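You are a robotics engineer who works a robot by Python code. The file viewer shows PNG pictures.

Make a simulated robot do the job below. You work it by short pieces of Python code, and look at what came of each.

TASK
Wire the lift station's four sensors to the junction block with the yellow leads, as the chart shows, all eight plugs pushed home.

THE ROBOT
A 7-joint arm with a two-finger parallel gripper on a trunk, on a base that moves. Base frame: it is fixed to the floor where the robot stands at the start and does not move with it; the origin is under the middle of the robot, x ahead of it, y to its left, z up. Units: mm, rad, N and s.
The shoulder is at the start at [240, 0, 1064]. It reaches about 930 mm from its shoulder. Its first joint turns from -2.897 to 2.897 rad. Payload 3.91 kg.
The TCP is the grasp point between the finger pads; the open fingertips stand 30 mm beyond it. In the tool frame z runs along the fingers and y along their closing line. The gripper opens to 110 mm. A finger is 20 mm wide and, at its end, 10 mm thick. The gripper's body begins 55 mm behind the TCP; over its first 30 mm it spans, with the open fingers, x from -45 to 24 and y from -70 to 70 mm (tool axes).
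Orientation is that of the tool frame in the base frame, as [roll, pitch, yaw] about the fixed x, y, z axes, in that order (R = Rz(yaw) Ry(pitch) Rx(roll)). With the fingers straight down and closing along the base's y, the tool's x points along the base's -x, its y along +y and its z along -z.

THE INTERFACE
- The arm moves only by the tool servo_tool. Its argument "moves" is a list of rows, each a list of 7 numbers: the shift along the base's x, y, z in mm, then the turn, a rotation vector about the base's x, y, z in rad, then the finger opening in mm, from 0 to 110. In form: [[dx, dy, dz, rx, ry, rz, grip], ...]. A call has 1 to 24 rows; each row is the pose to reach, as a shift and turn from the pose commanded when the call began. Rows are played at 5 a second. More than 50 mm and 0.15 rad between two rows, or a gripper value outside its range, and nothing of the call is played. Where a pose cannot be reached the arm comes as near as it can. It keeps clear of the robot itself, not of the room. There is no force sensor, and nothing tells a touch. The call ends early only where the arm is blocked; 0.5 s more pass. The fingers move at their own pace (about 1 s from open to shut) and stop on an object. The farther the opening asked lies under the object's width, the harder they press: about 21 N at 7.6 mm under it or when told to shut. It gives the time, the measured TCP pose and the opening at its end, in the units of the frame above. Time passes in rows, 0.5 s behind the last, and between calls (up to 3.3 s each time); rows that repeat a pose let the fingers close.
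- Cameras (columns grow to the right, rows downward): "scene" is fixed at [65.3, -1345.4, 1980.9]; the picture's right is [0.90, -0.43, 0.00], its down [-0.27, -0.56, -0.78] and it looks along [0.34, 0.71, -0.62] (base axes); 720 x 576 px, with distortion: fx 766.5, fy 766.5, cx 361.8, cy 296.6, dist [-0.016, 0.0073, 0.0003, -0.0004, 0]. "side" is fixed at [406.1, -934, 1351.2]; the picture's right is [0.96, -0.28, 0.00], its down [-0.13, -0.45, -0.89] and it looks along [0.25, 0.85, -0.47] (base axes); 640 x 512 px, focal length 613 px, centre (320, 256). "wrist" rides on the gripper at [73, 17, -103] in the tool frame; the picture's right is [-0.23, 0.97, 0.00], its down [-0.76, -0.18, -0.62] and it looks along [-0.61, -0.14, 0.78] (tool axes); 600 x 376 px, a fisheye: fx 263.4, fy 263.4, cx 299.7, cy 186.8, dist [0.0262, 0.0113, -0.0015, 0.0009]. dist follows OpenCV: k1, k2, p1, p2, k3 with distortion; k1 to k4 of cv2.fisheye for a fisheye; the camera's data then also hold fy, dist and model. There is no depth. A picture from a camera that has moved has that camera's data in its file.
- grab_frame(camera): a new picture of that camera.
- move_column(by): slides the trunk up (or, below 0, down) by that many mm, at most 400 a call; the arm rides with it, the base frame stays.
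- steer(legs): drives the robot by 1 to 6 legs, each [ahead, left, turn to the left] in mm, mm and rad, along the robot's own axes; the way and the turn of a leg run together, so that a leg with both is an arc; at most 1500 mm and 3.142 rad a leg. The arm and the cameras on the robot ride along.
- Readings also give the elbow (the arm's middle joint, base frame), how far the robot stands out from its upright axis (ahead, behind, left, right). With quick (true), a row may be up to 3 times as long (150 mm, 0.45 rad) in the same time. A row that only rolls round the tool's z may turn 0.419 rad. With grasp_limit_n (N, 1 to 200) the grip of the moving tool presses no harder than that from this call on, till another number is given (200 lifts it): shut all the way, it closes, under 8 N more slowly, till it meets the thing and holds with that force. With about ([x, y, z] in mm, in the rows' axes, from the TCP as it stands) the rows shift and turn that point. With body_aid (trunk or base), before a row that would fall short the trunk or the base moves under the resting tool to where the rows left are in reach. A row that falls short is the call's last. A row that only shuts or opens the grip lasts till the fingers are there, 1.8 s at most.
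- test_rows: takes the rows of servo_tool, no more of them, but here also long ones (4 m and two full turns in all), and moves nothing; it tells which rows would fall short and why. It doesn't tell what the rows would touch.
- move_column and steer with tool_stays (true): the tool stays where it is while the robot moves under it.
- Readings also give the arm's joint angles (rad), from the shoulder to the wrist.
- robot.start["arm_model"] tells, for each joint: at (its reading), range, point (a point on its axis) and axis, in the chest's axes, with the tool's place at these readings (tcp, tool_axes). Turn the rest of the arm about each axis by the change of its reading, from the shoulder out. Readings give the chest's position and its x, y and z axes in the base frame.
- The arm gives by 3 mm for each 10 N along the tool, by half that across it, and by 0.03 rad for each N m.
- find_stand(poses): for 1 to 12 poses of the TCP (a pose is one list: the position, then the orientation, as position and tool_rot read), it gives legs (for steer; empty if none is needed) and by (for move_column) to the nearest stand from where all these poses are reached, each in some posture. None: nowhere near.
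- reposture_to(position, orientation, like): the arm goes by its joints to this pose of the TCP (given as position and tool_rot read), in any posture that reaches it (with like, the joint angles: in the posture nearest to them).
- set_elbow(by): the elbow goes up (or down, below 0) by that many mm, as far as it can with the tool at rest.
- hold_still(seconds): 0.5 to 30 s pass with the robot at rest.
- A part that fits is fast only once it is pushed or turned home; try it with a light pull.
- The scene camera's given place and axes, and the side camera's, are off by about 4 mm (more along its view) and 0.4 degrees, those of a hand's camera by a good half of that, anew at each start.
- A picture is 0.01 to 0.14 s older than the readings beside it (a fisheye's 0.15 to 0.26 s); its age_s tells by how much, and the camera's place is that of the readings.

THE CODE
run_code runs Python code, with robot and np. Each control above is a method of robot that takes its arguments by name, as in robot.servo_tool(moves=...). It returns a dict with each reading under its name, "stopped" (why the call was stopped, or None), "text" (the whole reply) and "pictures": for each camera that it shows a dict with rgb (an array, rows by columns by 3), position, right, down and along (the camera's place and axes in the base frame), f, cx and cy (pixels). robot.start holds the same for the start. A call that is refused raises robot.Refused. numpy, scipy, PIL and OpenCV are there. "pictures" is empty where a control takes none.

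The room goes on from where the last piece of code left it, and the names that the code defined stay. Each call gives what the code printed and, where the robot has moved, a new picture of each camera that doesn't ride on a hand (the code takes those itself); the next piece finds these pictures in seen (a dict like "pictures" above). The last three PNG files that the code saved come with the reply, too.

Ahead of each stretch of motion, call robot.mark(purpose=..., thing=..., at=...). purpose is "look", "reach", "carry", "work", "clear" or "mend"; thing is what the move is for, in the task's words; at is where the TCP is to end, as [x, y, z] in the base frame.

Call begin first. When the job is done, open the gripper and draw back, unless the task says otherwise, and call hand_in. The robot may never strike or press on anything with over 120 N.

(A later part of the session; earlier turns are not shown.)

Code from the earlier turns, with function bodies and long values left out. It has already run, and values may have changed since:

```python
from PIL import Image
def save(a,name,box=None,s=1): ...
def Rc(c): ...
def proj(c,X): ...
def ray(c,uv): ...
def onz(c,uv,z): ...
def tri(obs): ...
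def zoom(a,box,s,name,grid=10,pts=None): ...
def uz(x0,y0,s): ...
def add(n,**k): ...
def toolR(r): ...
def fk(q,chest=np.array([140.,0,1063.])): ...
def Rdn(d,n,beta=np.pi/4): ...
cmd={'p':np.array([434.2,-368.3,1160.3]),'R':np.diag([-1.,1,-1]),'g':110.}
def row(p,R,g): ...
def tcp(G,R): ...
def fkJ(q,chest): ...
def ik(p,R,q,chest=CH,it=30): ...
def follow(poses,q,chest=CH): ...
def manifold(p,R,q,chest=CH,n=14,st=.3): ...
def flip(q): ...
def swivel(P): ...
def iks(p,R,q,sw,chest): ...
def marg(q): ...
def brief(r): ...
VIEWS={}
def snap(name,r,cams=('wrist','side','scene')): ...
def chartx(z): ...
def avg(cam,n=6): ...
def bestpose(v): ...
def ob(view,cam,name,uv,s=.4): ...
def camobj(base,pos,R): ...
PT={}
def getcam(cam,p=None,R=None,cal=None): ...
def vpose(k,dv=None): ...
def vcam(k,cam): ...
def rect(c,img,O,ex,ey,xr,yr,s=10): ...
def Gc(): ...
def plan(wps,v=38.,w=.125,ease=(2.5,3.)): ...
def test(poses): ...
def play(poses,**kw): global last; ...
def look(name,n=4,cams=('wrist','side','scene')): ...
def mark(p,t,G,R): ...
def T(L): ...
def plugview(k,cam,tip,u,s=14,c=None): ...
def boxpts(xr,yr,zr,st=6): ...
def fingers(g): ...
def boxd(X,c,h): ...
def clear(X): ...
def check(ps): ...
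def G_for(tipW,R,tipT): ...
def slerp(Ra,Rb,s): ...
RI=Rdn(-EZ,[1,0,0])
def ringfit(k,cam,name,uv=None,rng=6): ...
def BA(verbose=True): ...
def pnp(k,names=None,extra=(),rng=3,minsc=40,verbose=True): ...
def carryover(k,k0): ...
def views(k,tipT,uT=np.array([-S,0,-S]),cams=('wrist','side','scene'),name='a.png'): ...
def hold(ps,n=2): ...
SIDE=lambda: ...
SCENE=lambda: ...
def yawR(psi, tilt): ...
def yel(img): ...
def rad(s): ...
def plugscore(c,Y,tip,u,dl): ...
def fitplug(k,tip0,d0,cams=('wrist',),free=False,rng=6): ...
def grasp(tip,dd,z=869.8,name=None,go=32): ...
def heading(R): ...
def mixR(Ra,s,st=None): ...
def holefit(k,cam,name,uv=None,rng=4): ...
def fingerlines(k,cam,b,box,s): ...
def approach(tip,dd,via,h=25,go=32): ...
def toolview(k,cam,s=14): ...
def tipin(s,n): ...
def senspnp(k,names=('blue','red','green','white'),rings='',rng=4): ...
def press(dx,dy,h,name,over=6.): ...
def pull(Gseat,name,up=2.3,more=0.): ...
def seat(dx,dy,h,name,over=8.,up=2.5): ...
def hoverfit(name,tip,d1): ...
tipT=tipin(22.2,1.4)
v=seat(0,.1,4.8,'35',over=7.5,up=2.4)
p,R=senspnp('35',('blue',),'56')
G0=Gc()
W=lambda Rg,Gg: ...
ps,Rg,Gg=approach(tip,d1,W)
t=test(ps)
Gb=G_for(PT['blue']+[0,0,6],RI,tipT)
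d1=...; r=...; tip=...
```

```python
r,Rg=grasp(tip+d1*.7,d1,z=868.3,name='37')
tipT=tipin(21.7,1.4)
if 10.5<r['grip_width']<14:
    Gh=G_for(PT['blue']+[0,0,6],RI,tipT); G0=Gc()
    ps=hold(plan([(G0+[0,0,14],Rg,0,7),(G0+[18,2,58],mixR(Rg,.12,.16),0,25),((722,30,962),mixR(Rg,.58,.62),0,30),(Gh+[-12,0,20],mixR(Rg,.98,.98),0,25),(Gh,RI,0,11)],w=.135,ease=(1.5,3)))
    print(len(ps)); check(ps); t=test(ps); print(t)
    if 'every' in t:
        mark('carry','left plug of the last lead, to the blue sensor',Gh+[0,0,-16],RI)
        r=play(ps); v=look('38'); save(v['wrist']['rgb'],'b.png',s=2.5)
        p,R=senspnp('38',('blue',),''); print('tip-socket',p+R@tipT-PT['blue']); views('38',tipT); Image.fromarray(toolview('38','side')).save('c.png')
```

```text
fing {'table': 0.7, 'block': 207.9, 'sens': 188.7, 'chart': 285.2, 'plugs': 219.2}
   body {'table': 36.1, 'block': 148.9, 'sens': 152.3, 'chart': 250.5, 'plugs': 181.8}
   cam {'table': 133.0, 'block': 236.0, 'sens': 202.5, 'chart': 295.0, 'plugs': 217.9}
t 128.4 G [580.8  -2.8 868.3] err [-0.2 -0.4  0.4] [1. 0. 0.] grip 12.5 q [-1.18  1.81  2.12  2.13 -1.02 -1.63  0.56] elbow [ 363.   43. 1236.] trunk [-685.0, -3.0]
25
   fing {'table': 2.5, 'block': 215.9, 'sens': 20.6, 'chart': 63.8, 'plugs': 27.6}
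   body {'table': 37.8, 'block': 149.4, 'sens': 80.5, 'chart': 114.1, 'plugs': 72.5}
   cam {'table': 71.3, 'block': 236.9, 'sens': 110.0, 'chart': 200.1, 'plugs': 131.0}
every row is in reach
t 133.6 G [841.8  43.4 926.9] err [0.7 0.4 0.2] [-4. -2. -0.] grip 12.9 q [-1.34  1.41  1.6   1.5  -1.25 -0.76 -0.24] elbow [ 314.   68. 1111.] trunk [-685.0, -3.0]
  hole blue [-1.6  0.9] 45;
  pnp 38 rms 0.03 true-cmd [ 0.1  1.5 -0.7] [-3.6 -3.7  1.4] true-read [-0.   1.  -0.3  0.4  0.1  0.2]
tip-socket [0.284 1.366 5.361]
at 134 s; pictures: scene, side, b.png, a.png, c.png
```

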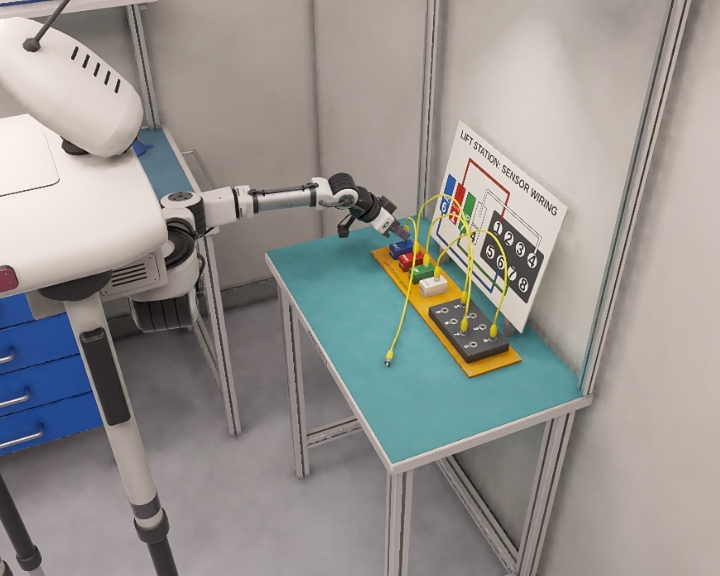

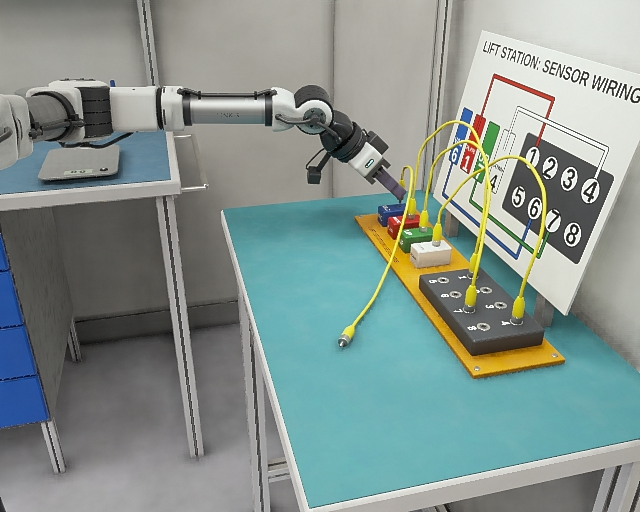

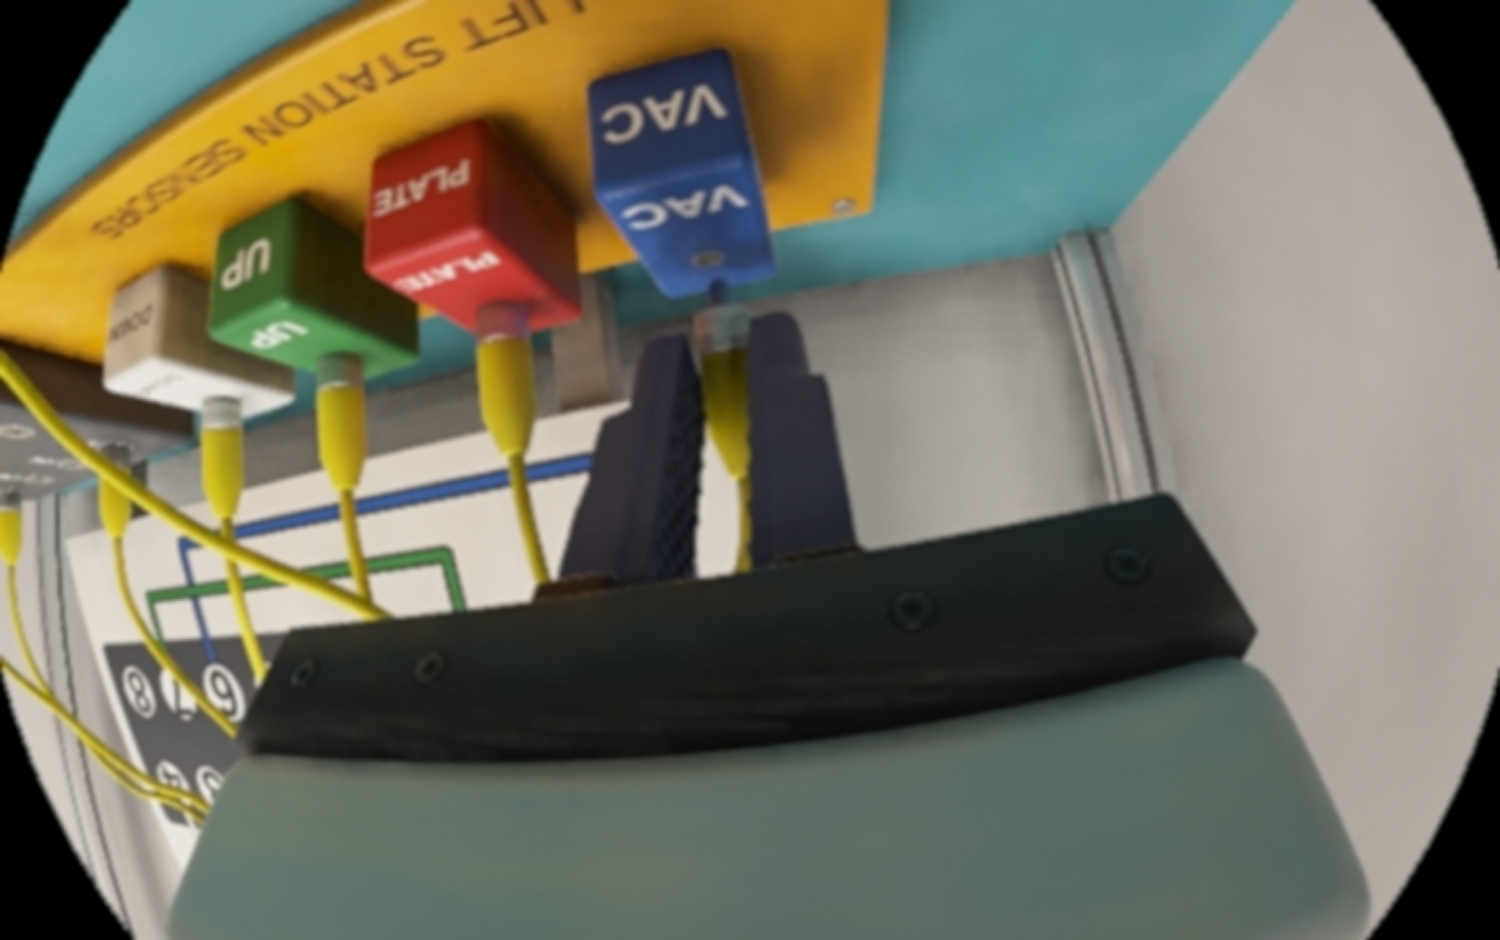

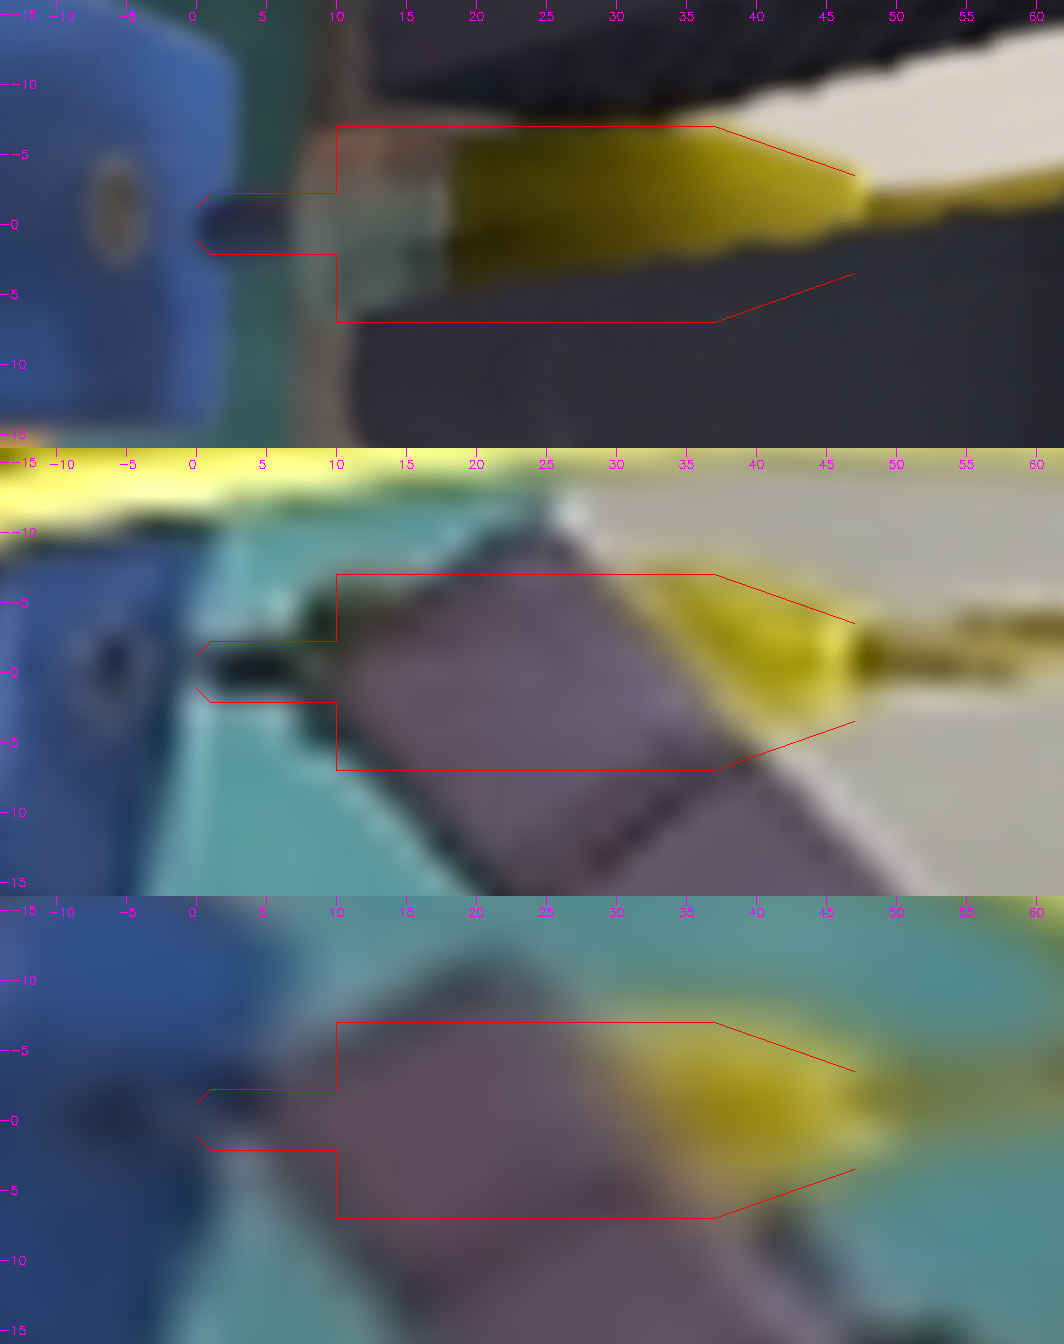

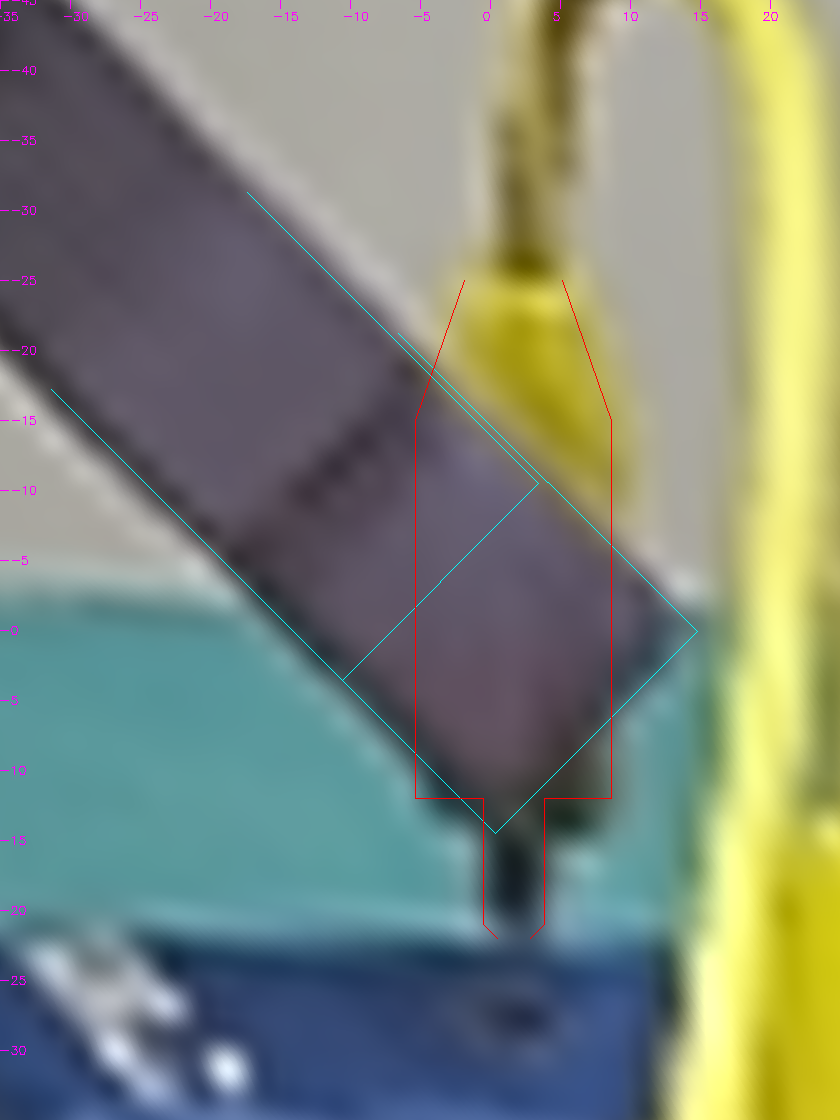

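```python
mark('work','left plug of the last lead, into the blue sensor',Gc()+[-.5,-1.4,-15.2],RI)
v=seat(-.5,-1.4,5.5,'39',over=7.5,up=2.4)
print('pb-cmd',v['pb']-cmd['p']); views('39',tipT)
Image.fromarray(np.hstack([zoom(VIEWS[k]['wrist']['rgb'],(250,95,330,215),6,None) for k in('35','38','39')])).save('b.png')
b1=zoom(v['side']['rgb'],(320,270,410,360),10,None); b2=zoom(v['scene']['rgb'],(365,305,425,380),12,None)
Image.fromarray(np.hstack([b1,b2])).save('c.png')
```

```text
t 136.7 G [841.3  42.  914.1] err [-0.7  0.3 -2.8] [2. 3. 1.] grip 12.9 q [-1.34  1.41  1.62  1.5  -1.24 -0.74 -0.25] elbow [ 313.   68. 1106.] trunk [-685.0, -3.0]
pb-cmd [-0.228  0.29  -3.189]
at 137 s; pictures: scene, side, a.png, b.png, c.png
```

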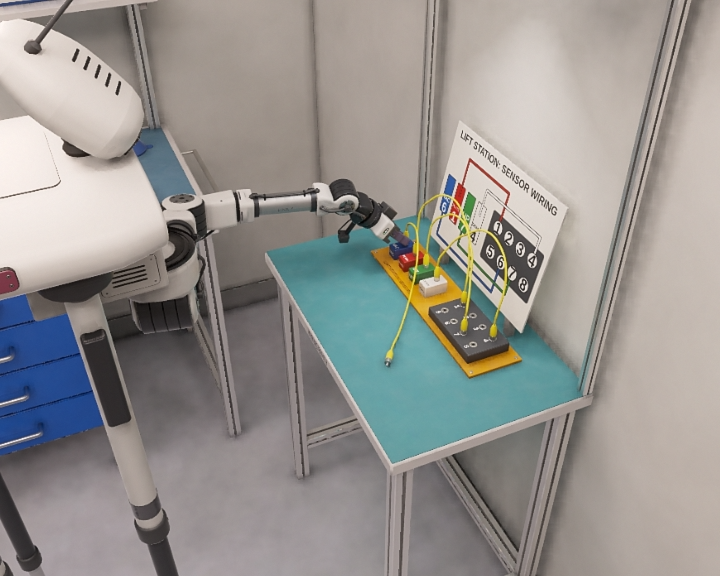

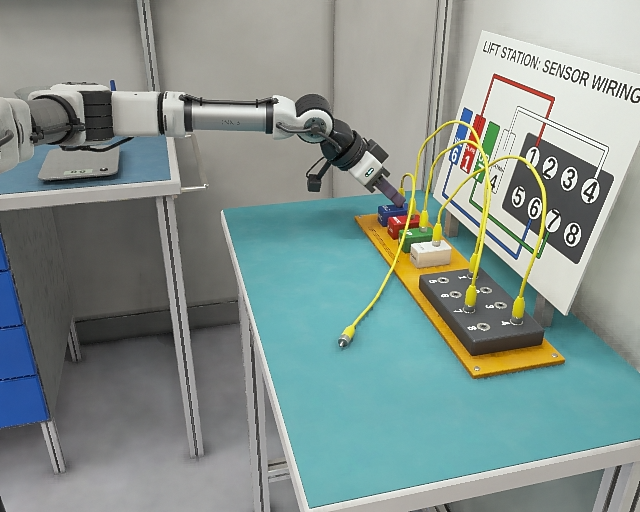

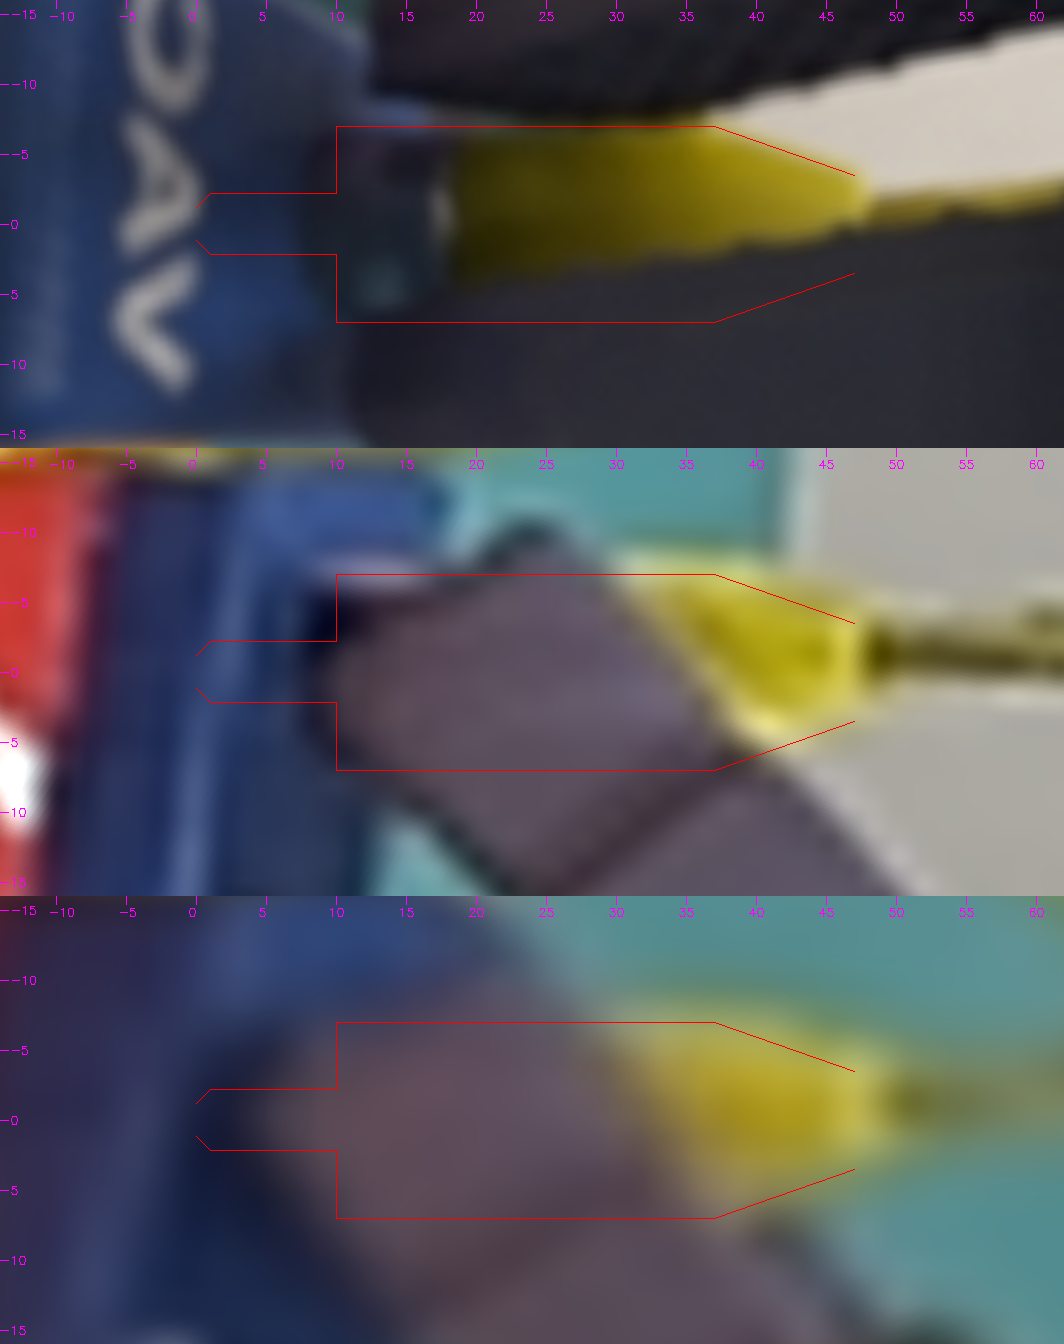

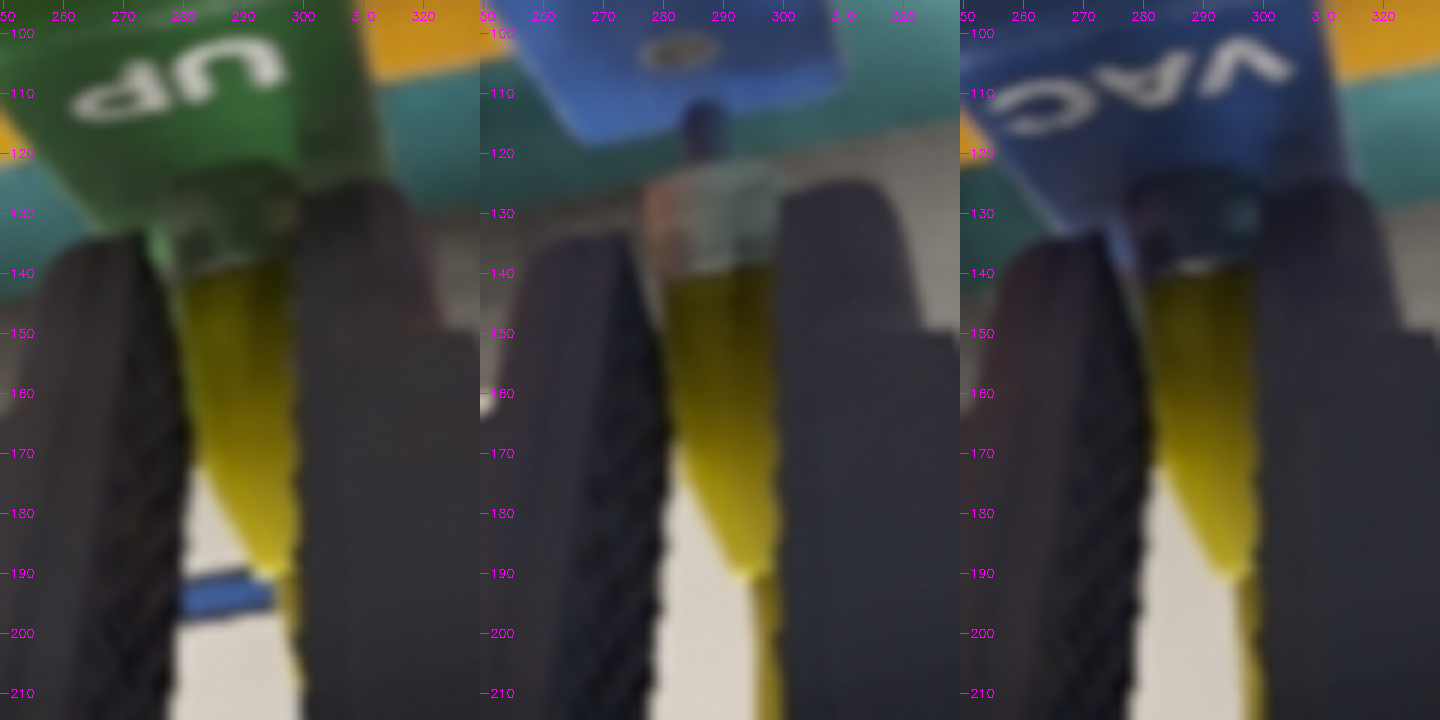

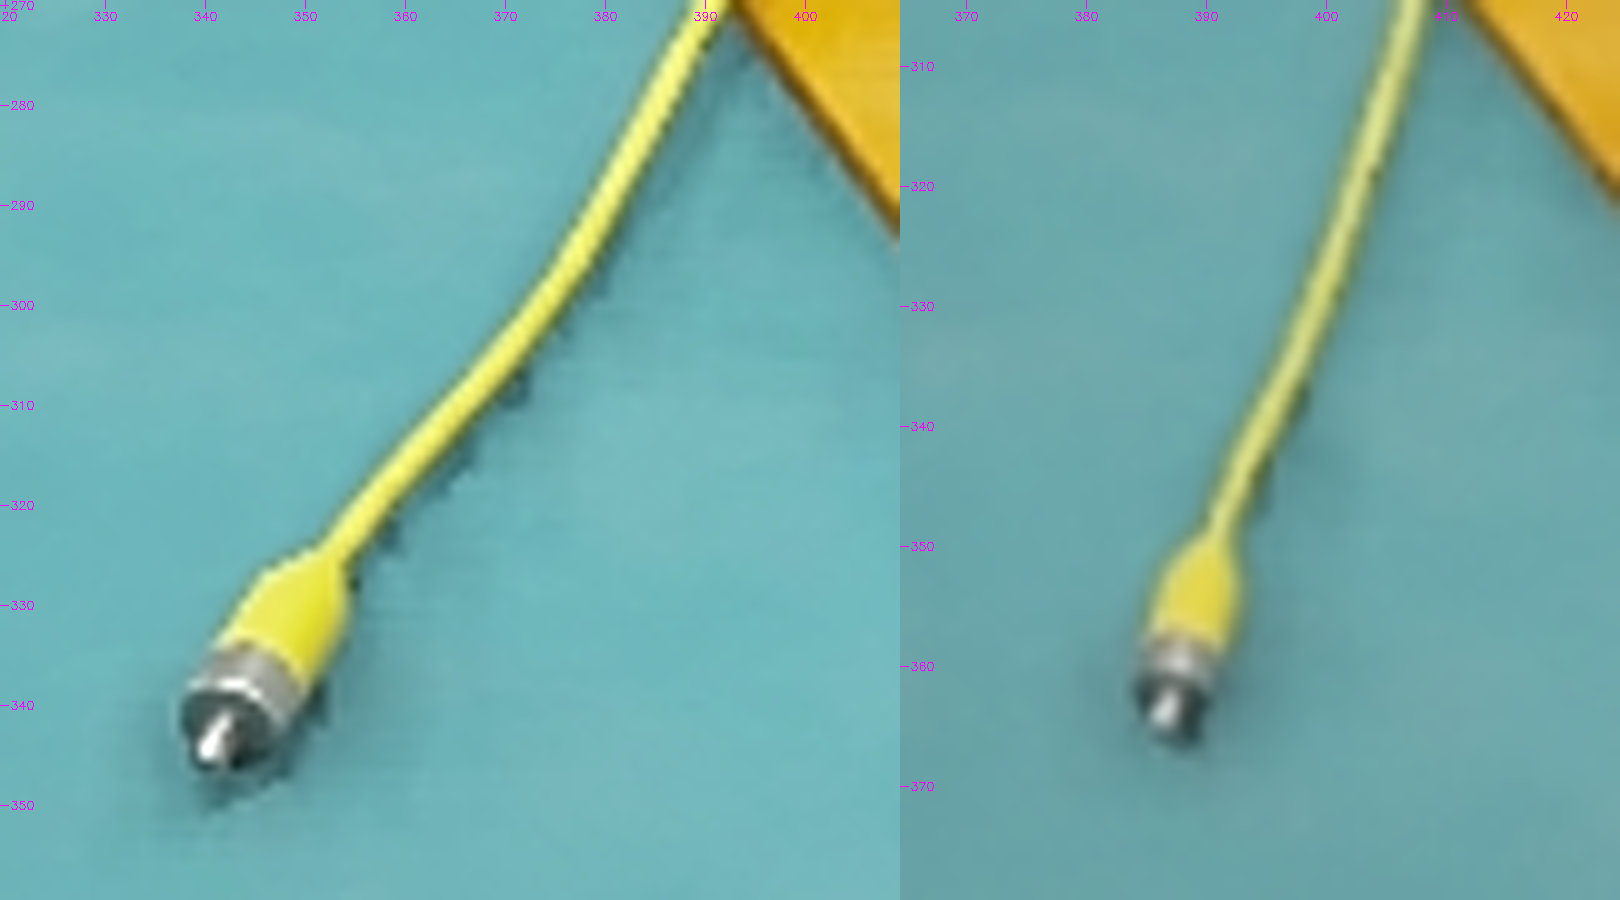

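```python
STAND=['1','red','white','4','7','green','blue']
q=uz(320,270,10); t0_=onz(SIDE(),q(208,755),868); t1_=onz(SIDE(),q(330,555),868); d=(t0_-t1_)/np.linalg.norm(t0_-t1_); print(t0_,t1_)
tip,d1=fitplug('39',t0_,d,('side','scene')); tip=tip+[.8,1.8,0]
G0=Gc()
W=lambda Rg,Gg:[(G0+[-32,2,24],RI,32,16),((735,15,980),mixR(Rg,.9,.8),32),((665,-170,978),mixR(Rg,.3,.33),32)]
ps,Rg,Gg=approach(tip,d1,W); print(len(ps)); check(ps); t=test(ps); print(t); check([(tcp(Gg,Rg),Rg,32)])
print('wrist at grasp',tcp(Gg,Rg)-Rg[:,2]*205)
G6=G_for(PT['6']+[0,0,6],RI,tipT)
print(T([(x[0],x[1]) for x in W(Rg,Gg)]+[(Gg+[0,0,50],Rg),(Gg,Rg),(Gg+[10,5,66],mixR(Rg,.15,.18)),((700,-265,985),mixR(Rg,.6,.62)),(G6+[-25,0,45],RI),(G6-[0,0,24],RI)]))
if 'every' in t:
    mark('clear','left plug of the last lead',G0+[-32,2,24],RI)
    r=play([(cmd['p'],cmd['R'],32)])
    mark('reach','right plug of the last yellow lead',Gg,Rg)
    r=play(ps); tip,d1=hoverfit('40',tip,d1)
```

```text
[ 616.501 -302.197  868.   ] [ 647.204 -262.287  868.   ]
plug tip [ 615.7 -302.2  868. ] heading -128.7 pitch 0.0 score 38
24
   fing {'table': 27.2, 'block': 90.7, 'sens': 9.9, 'chart': 63.7, 'plugs': 8.0}
   body {'table': 62.6, 'block': 41.4, 'sens': 72.6, 'chart': 114.3, 'plugs': 66.4}
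   cam {'table': 60.6, 'block': 173.8, 'sens': 106.0, 'chart': 200.3, 'plugs': 123.1}
every row is in reach
   fing {'table': 2.2, 'block': 81.6, 'sens': 155.8, 'chart': 201.8, 'plugs': 106.1}
   body {'table': 37.6, 'block': 29.7, 'sens': 93.6, 'chart': 123.5, 'plugs': 66.4}
   cam {'table': 134.5, 'block': 158.8, 'sens': 202.4, 'chart': 247.7, 'plugs': 161.6}
wrist at grasp [ 733.448 -154.283 1035.97 ]
every row is in reach
t 137.6 G [841.3  42.  914.1] err [ 0.1 -0.4 -0.6] [2. 3. 1.] grip 31.7 q [-1.34  1.41  1.62  1.5  -1.24 -0.74 -0.25] elbow [ 315.   68. 1108.] trunk [-685.0, -3.0]
t 142.4 G [ 632.8 -280.1  894.8] err [-0.   0.6 -0.9] [ 0. -2. -2.] grip 31.7 q [-1.02  1.42  1.7   1.57 -2.2  -1.55 -1.41] elbow [ 418.   14. 1111.] trunk [-685.0, -3.0]
plug tip [ 617.  -300.5  868. ] heading -128.1 pitch 0.0 score 108
at 142 s; pictures: scene, side, a.png, b.png
```

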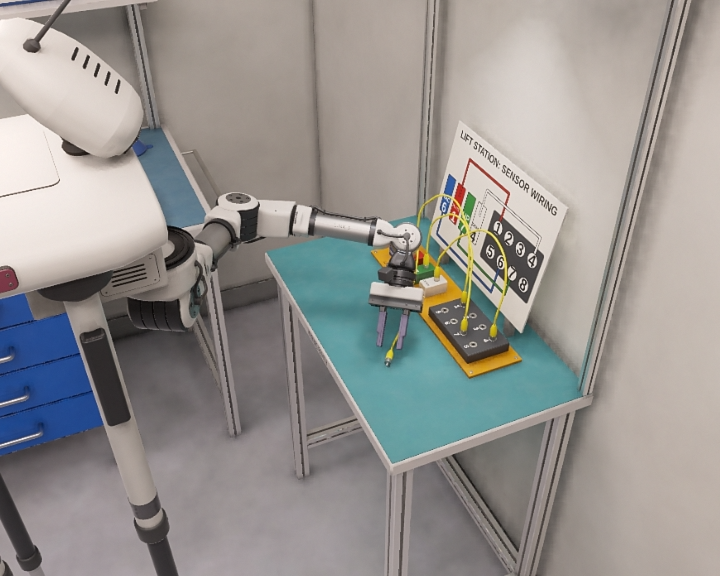

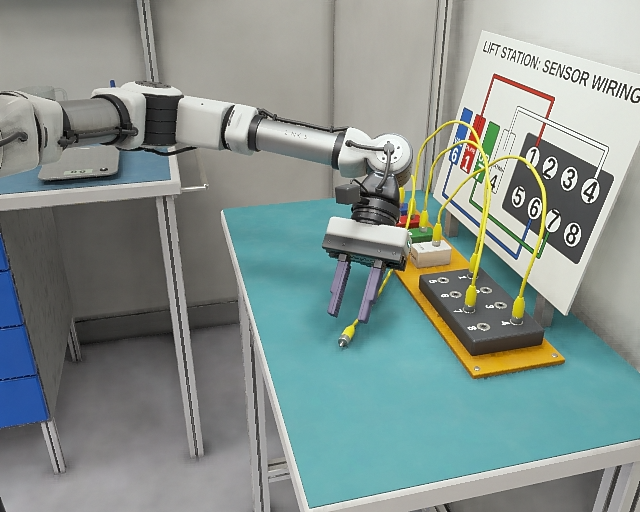

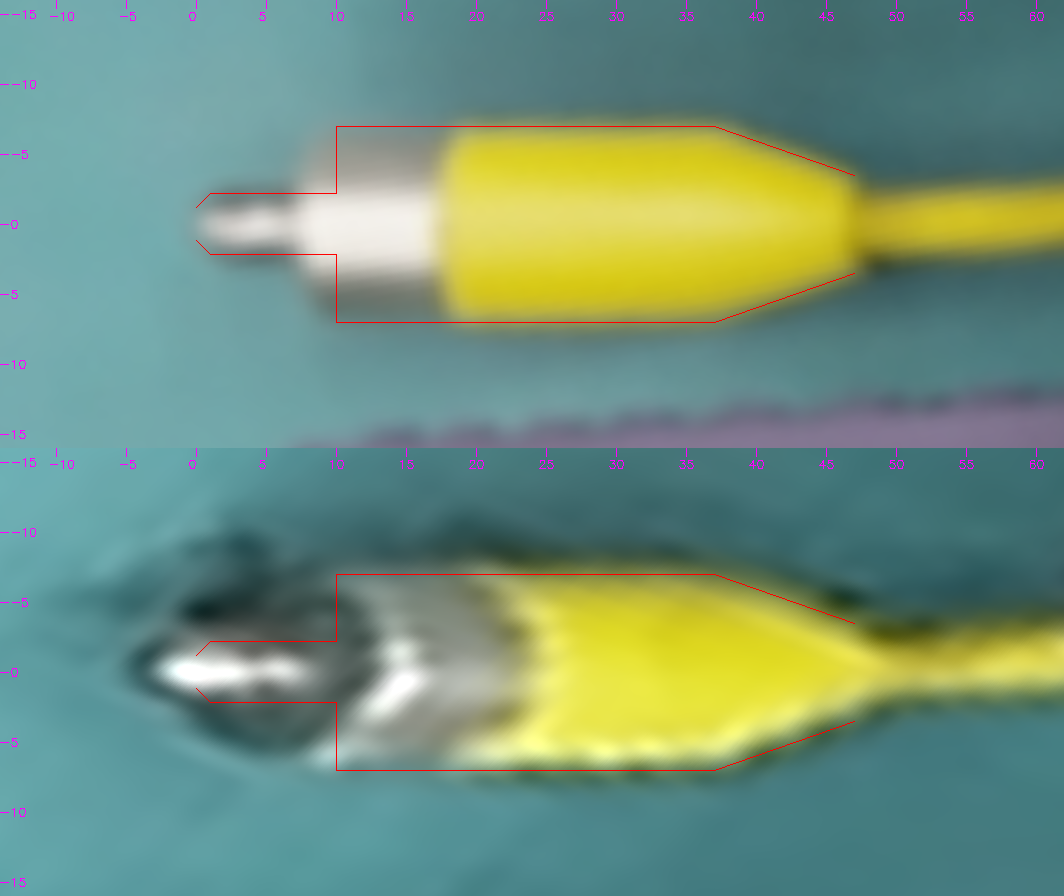

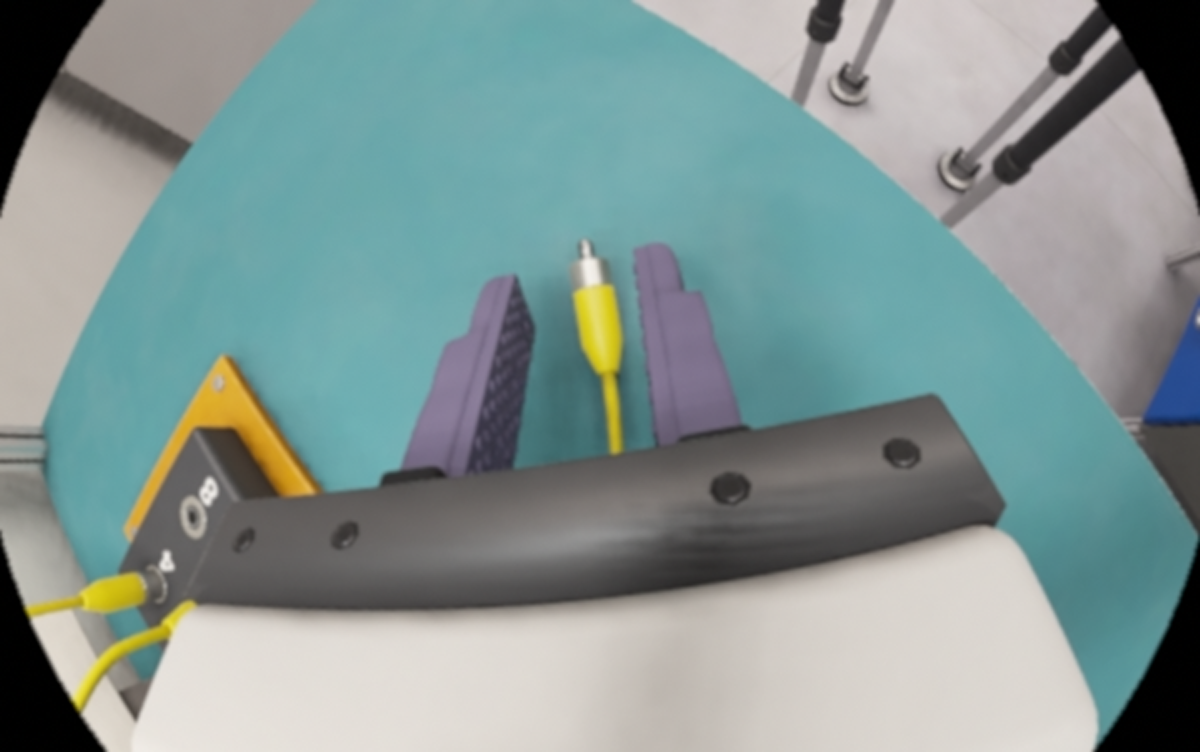

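```python
r,Rg=grasp(tip,d1,z=868.5,name='41')
tipT=tipin(21.7,1.4)
if 10.5<r['grip_width']<14:
    Gh=G_for(PT['6']+[0,0,6],RI,tipT); G0=Gc()
    ps=hold(plan([(G0+[0,0,14],Rg,0,7),(G0+[9,11,66],mixR(Rg,.15,.18),0,27),((692,-260,995),mixR(Rg,.64,.64),0,32),(Gh+[-40,0,40],mixR(Rg,.97,.97),0,32),(Gh+[-3,0,14],RI,0,22),(Gh,RI,0,11)],w=.125,ease=(1.5,3)))
    print(len(ps)); check(ps); t=test(ps); print(t)
    if 'every' in t:
        mark('carry','right plug of the last lead, to socket 6',Gh+[0,0,-16],RI)
        r=play(ps); v=look('42'); save(v['wrist']['rgb'],'b.png',s=2.5)
        p,R=pnp('42','3568'); print('tip-socket',p+R@tipT-PT['6']); views('42',tipT); Image.fromarray(toolview('42','side')).save('c.png')
```

```text
fing {'table': 0.9, 'block': 81.1, 'sens': 155.1, 'chart': 201.6, 'plugs': 106.3}
   body {'table': 36.3, 'block': 29.1, 'sens': 92.2, 'chart': 124.4, 'plugs': 66.6}
   cam {'table': 133.2, 'block': 157.9, 'sens': 201.5, 'chart': 247.7, 'plugs': 161.1}
t 144.6 G [ 629.9 -284.   868.5] err [-0.8  1.1  0.3] [ 0. -0. -1.] grip 13.0 q [-1.01  1.39  1.73  1.57 -2.17 -1.52 -1.4 ] elbow [ 416.   16. 1100.] trunk [-685.0, -3.0]
24
   fing {'table': 2.4, 'block': 20.6, 'sens': 110.2, 'chart': 94.8, 'plugs': 17.3}
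   body {'table': 37.8, 'block': 30.0, 'sens': 93.4, 'chart': 124.8, 'plugs': 65.3}
   cam {'table': 65.2, 'block': 118.2, 'sens': 161.1, 'chart': 231.2, 'plugs': 127.0}
every row is in reach
t 149.5 G [ 799.6 -263.5  920.8] err [-0.2 -0.  -0.3] [ 3. -2. -1.] grip 13.0 q [-1.    1.65  1.85  2.03 -0.71 -0.99 -1.39] elbow [ 426.   12. 1188.] trunk [-685.0, -3.0]
  ring 3 [-0.2 -0.6] 47;  ring 5 [-0.  -0.9] 84;  ring 6 [-0.3 -0.6] 93;  ring 8 [-0.4 -0.5] 59;
  pnp 42 rms 0.38 true-cmd [-0.  -0.4 -0.6] [ 3.  -4.7 -1.4] true-read [ 0.5  0.   0.2 -0.  -1.8 -1.8]
tip-socket [ 0.152 -0.277  5.547]
at 150 s; pictures: scene, side, b.png, a.png, c.png
```

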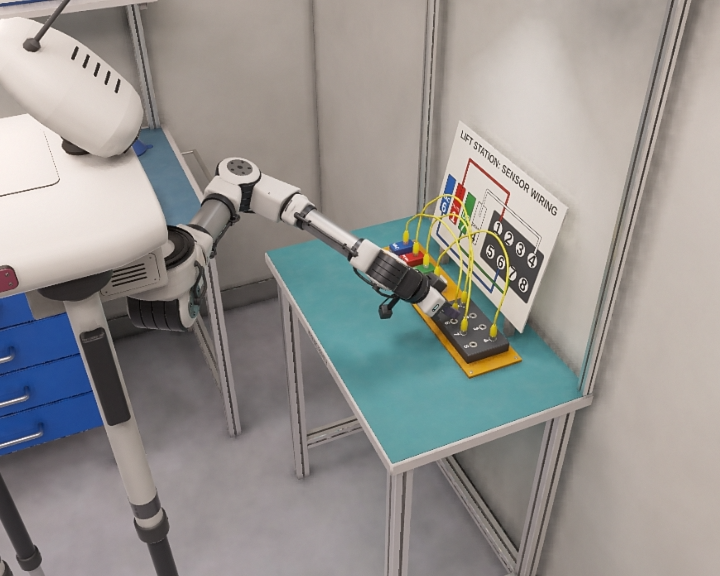

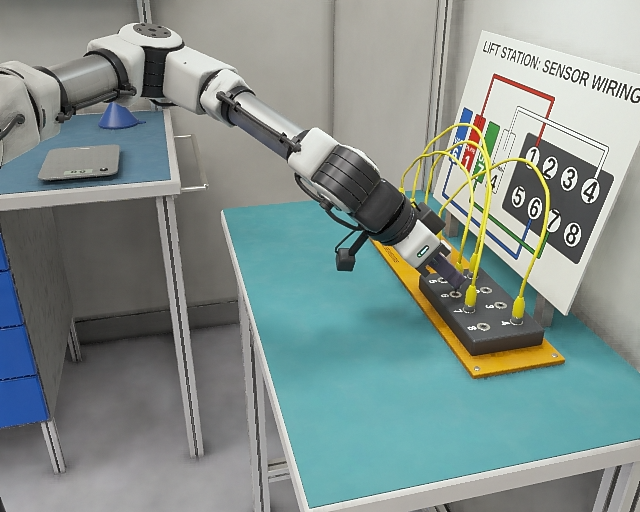

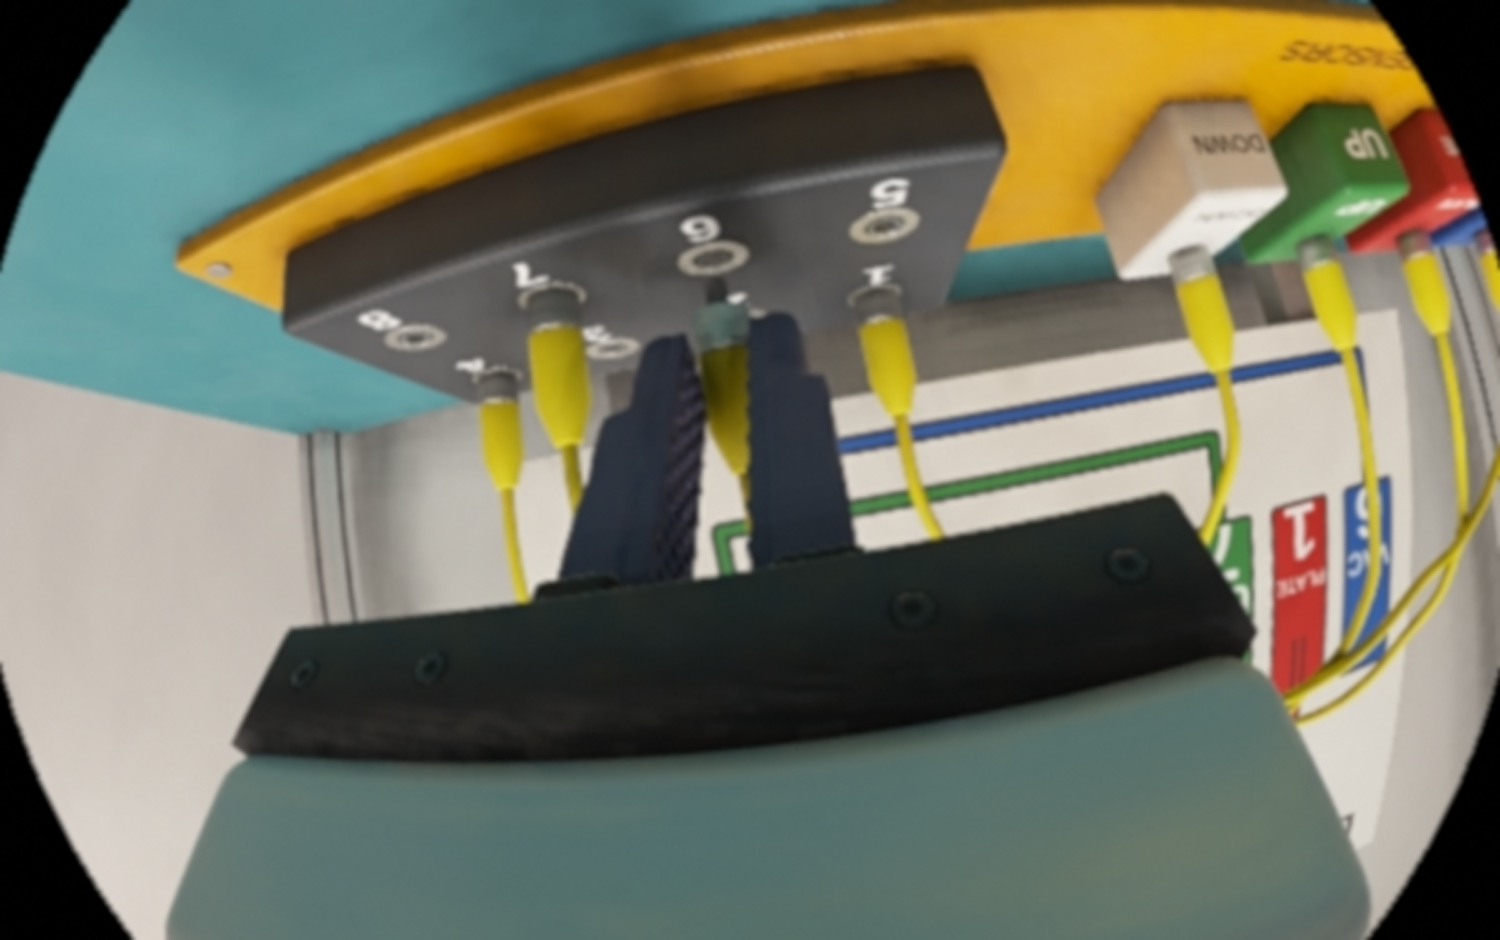

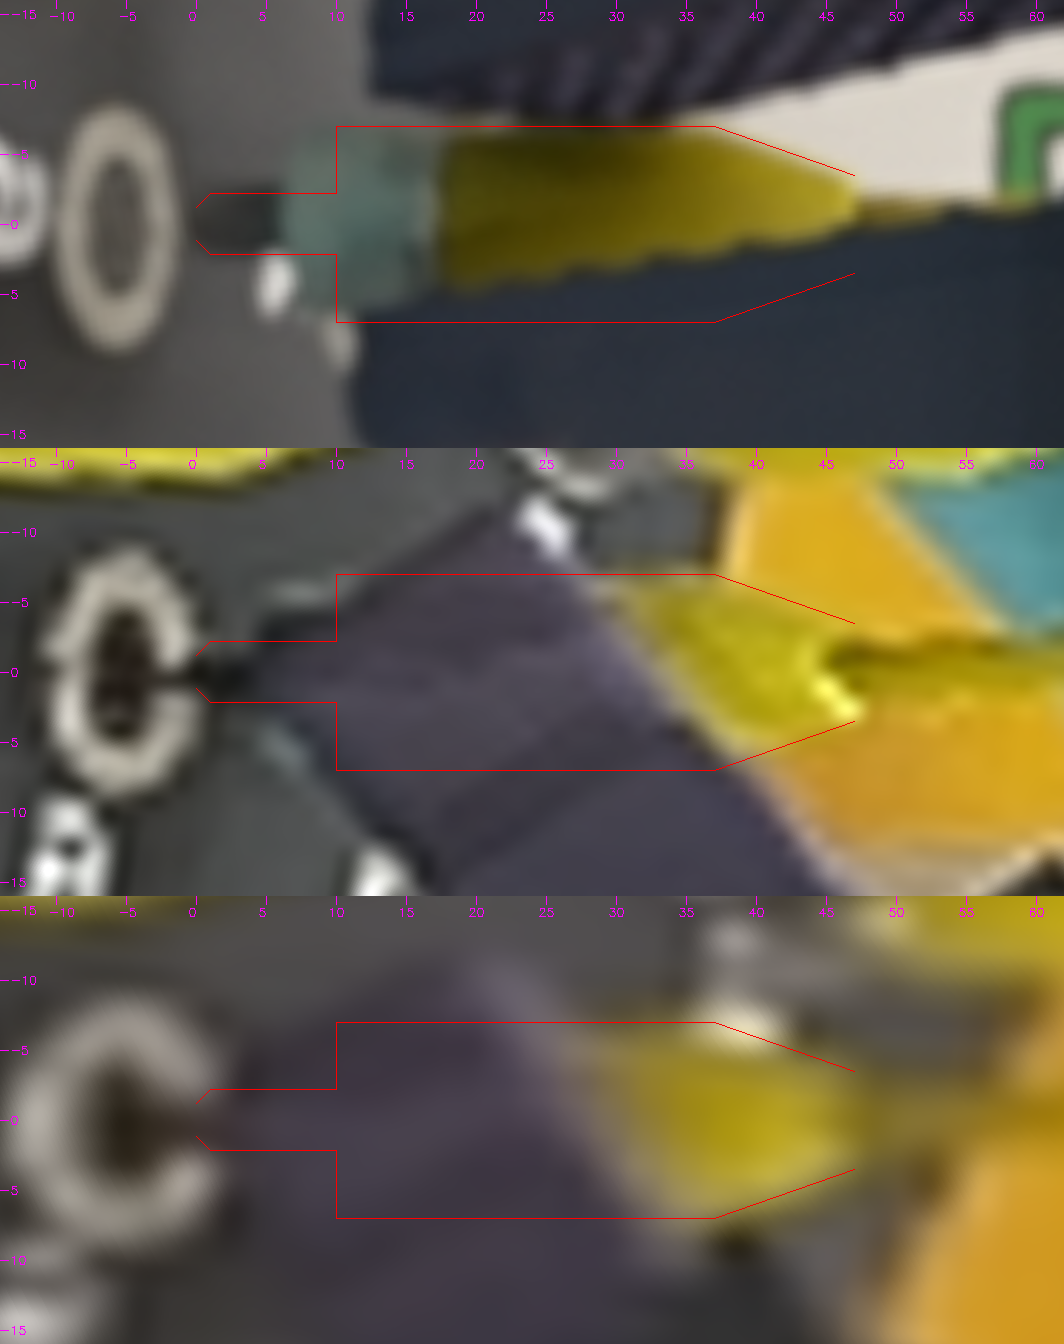

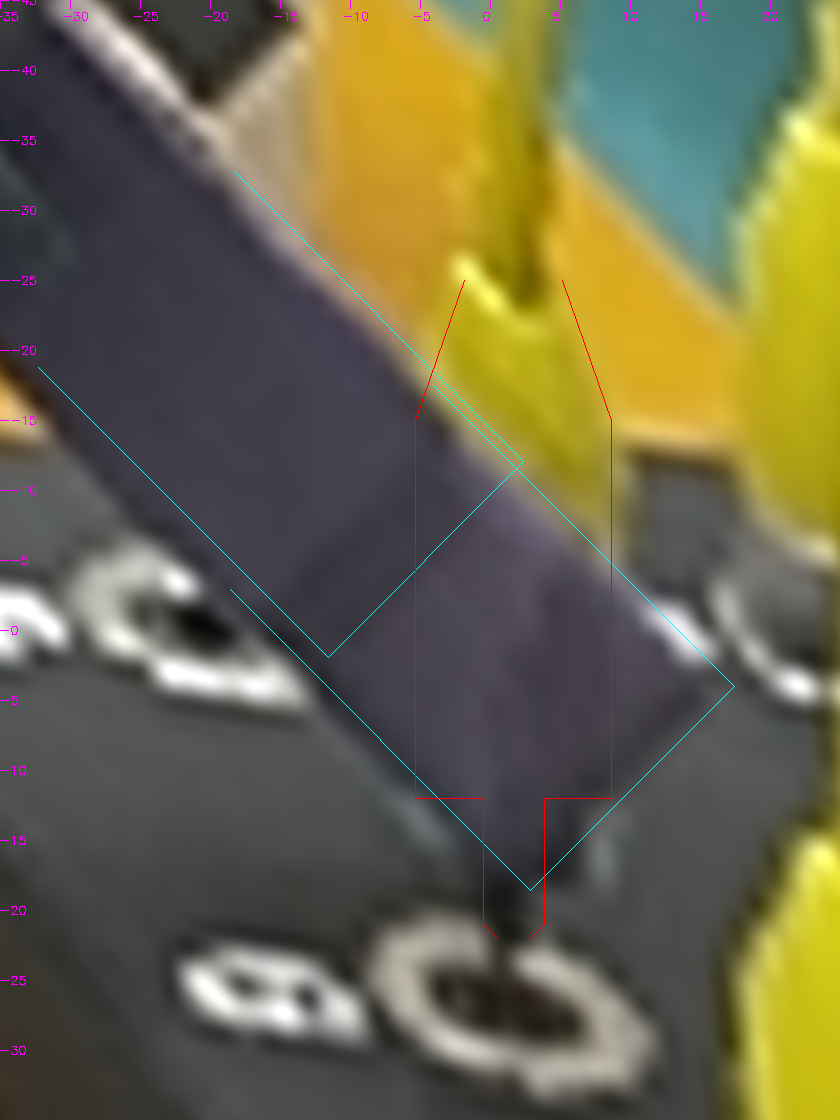

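```python
tipT=tipin(22.6,1.3)
mark('work','right plug of the last lead, into socket 6',Gc()+[.2,.5,-14.4],RI)
v=seat(.2,.5,4.7,'43',over=7.5,up=2.4)
p,R=pnp('43','358',minsc=25); print('tip-socket',p+R@tipT-PT['6'],'pb-cmd',v['pb']-cmd['p']); views('43',tipT)
Image.fromarray(np.hstack([zoom(VIEWS[k]['wrist']['rgb'],(250,95,330,215),6,None) for k in('31','42','43')])).save('b.png')
save(v['wrist']['rgb'],'c.png',s=2.5)
```

```text
t 152.6 G [ 799.8 -263.   908.8] err [ 0.4 -0.  -1.8] [-1.  4.  0.] grip 13.0 q [-0.99  1.63  1.87  2.01 -0.69 -0.98 -1.39] elbow [ 425.   14. 1178.] trunk [-685.0, -3.0]
  ring 3 [-1.4  0.4] 43;  ring 5 [-0.1  0.5] 69;  ring 8 [0.1 0.5] 42;
  pnp 43 rms 1.88 true-cmd [-0.3 -0.6 -2.5] [ 3.6  2.8 11.6] true-read [-0.7 -0.4 -0.1  4.3 -1.5 10.5]
tip-socket [-0.284  0.305 -9.486] pb-cmd [ 0.452 -0.26  -2.453]
at 153 s; pictures: scene, side, a.png, b.png, c.png
```

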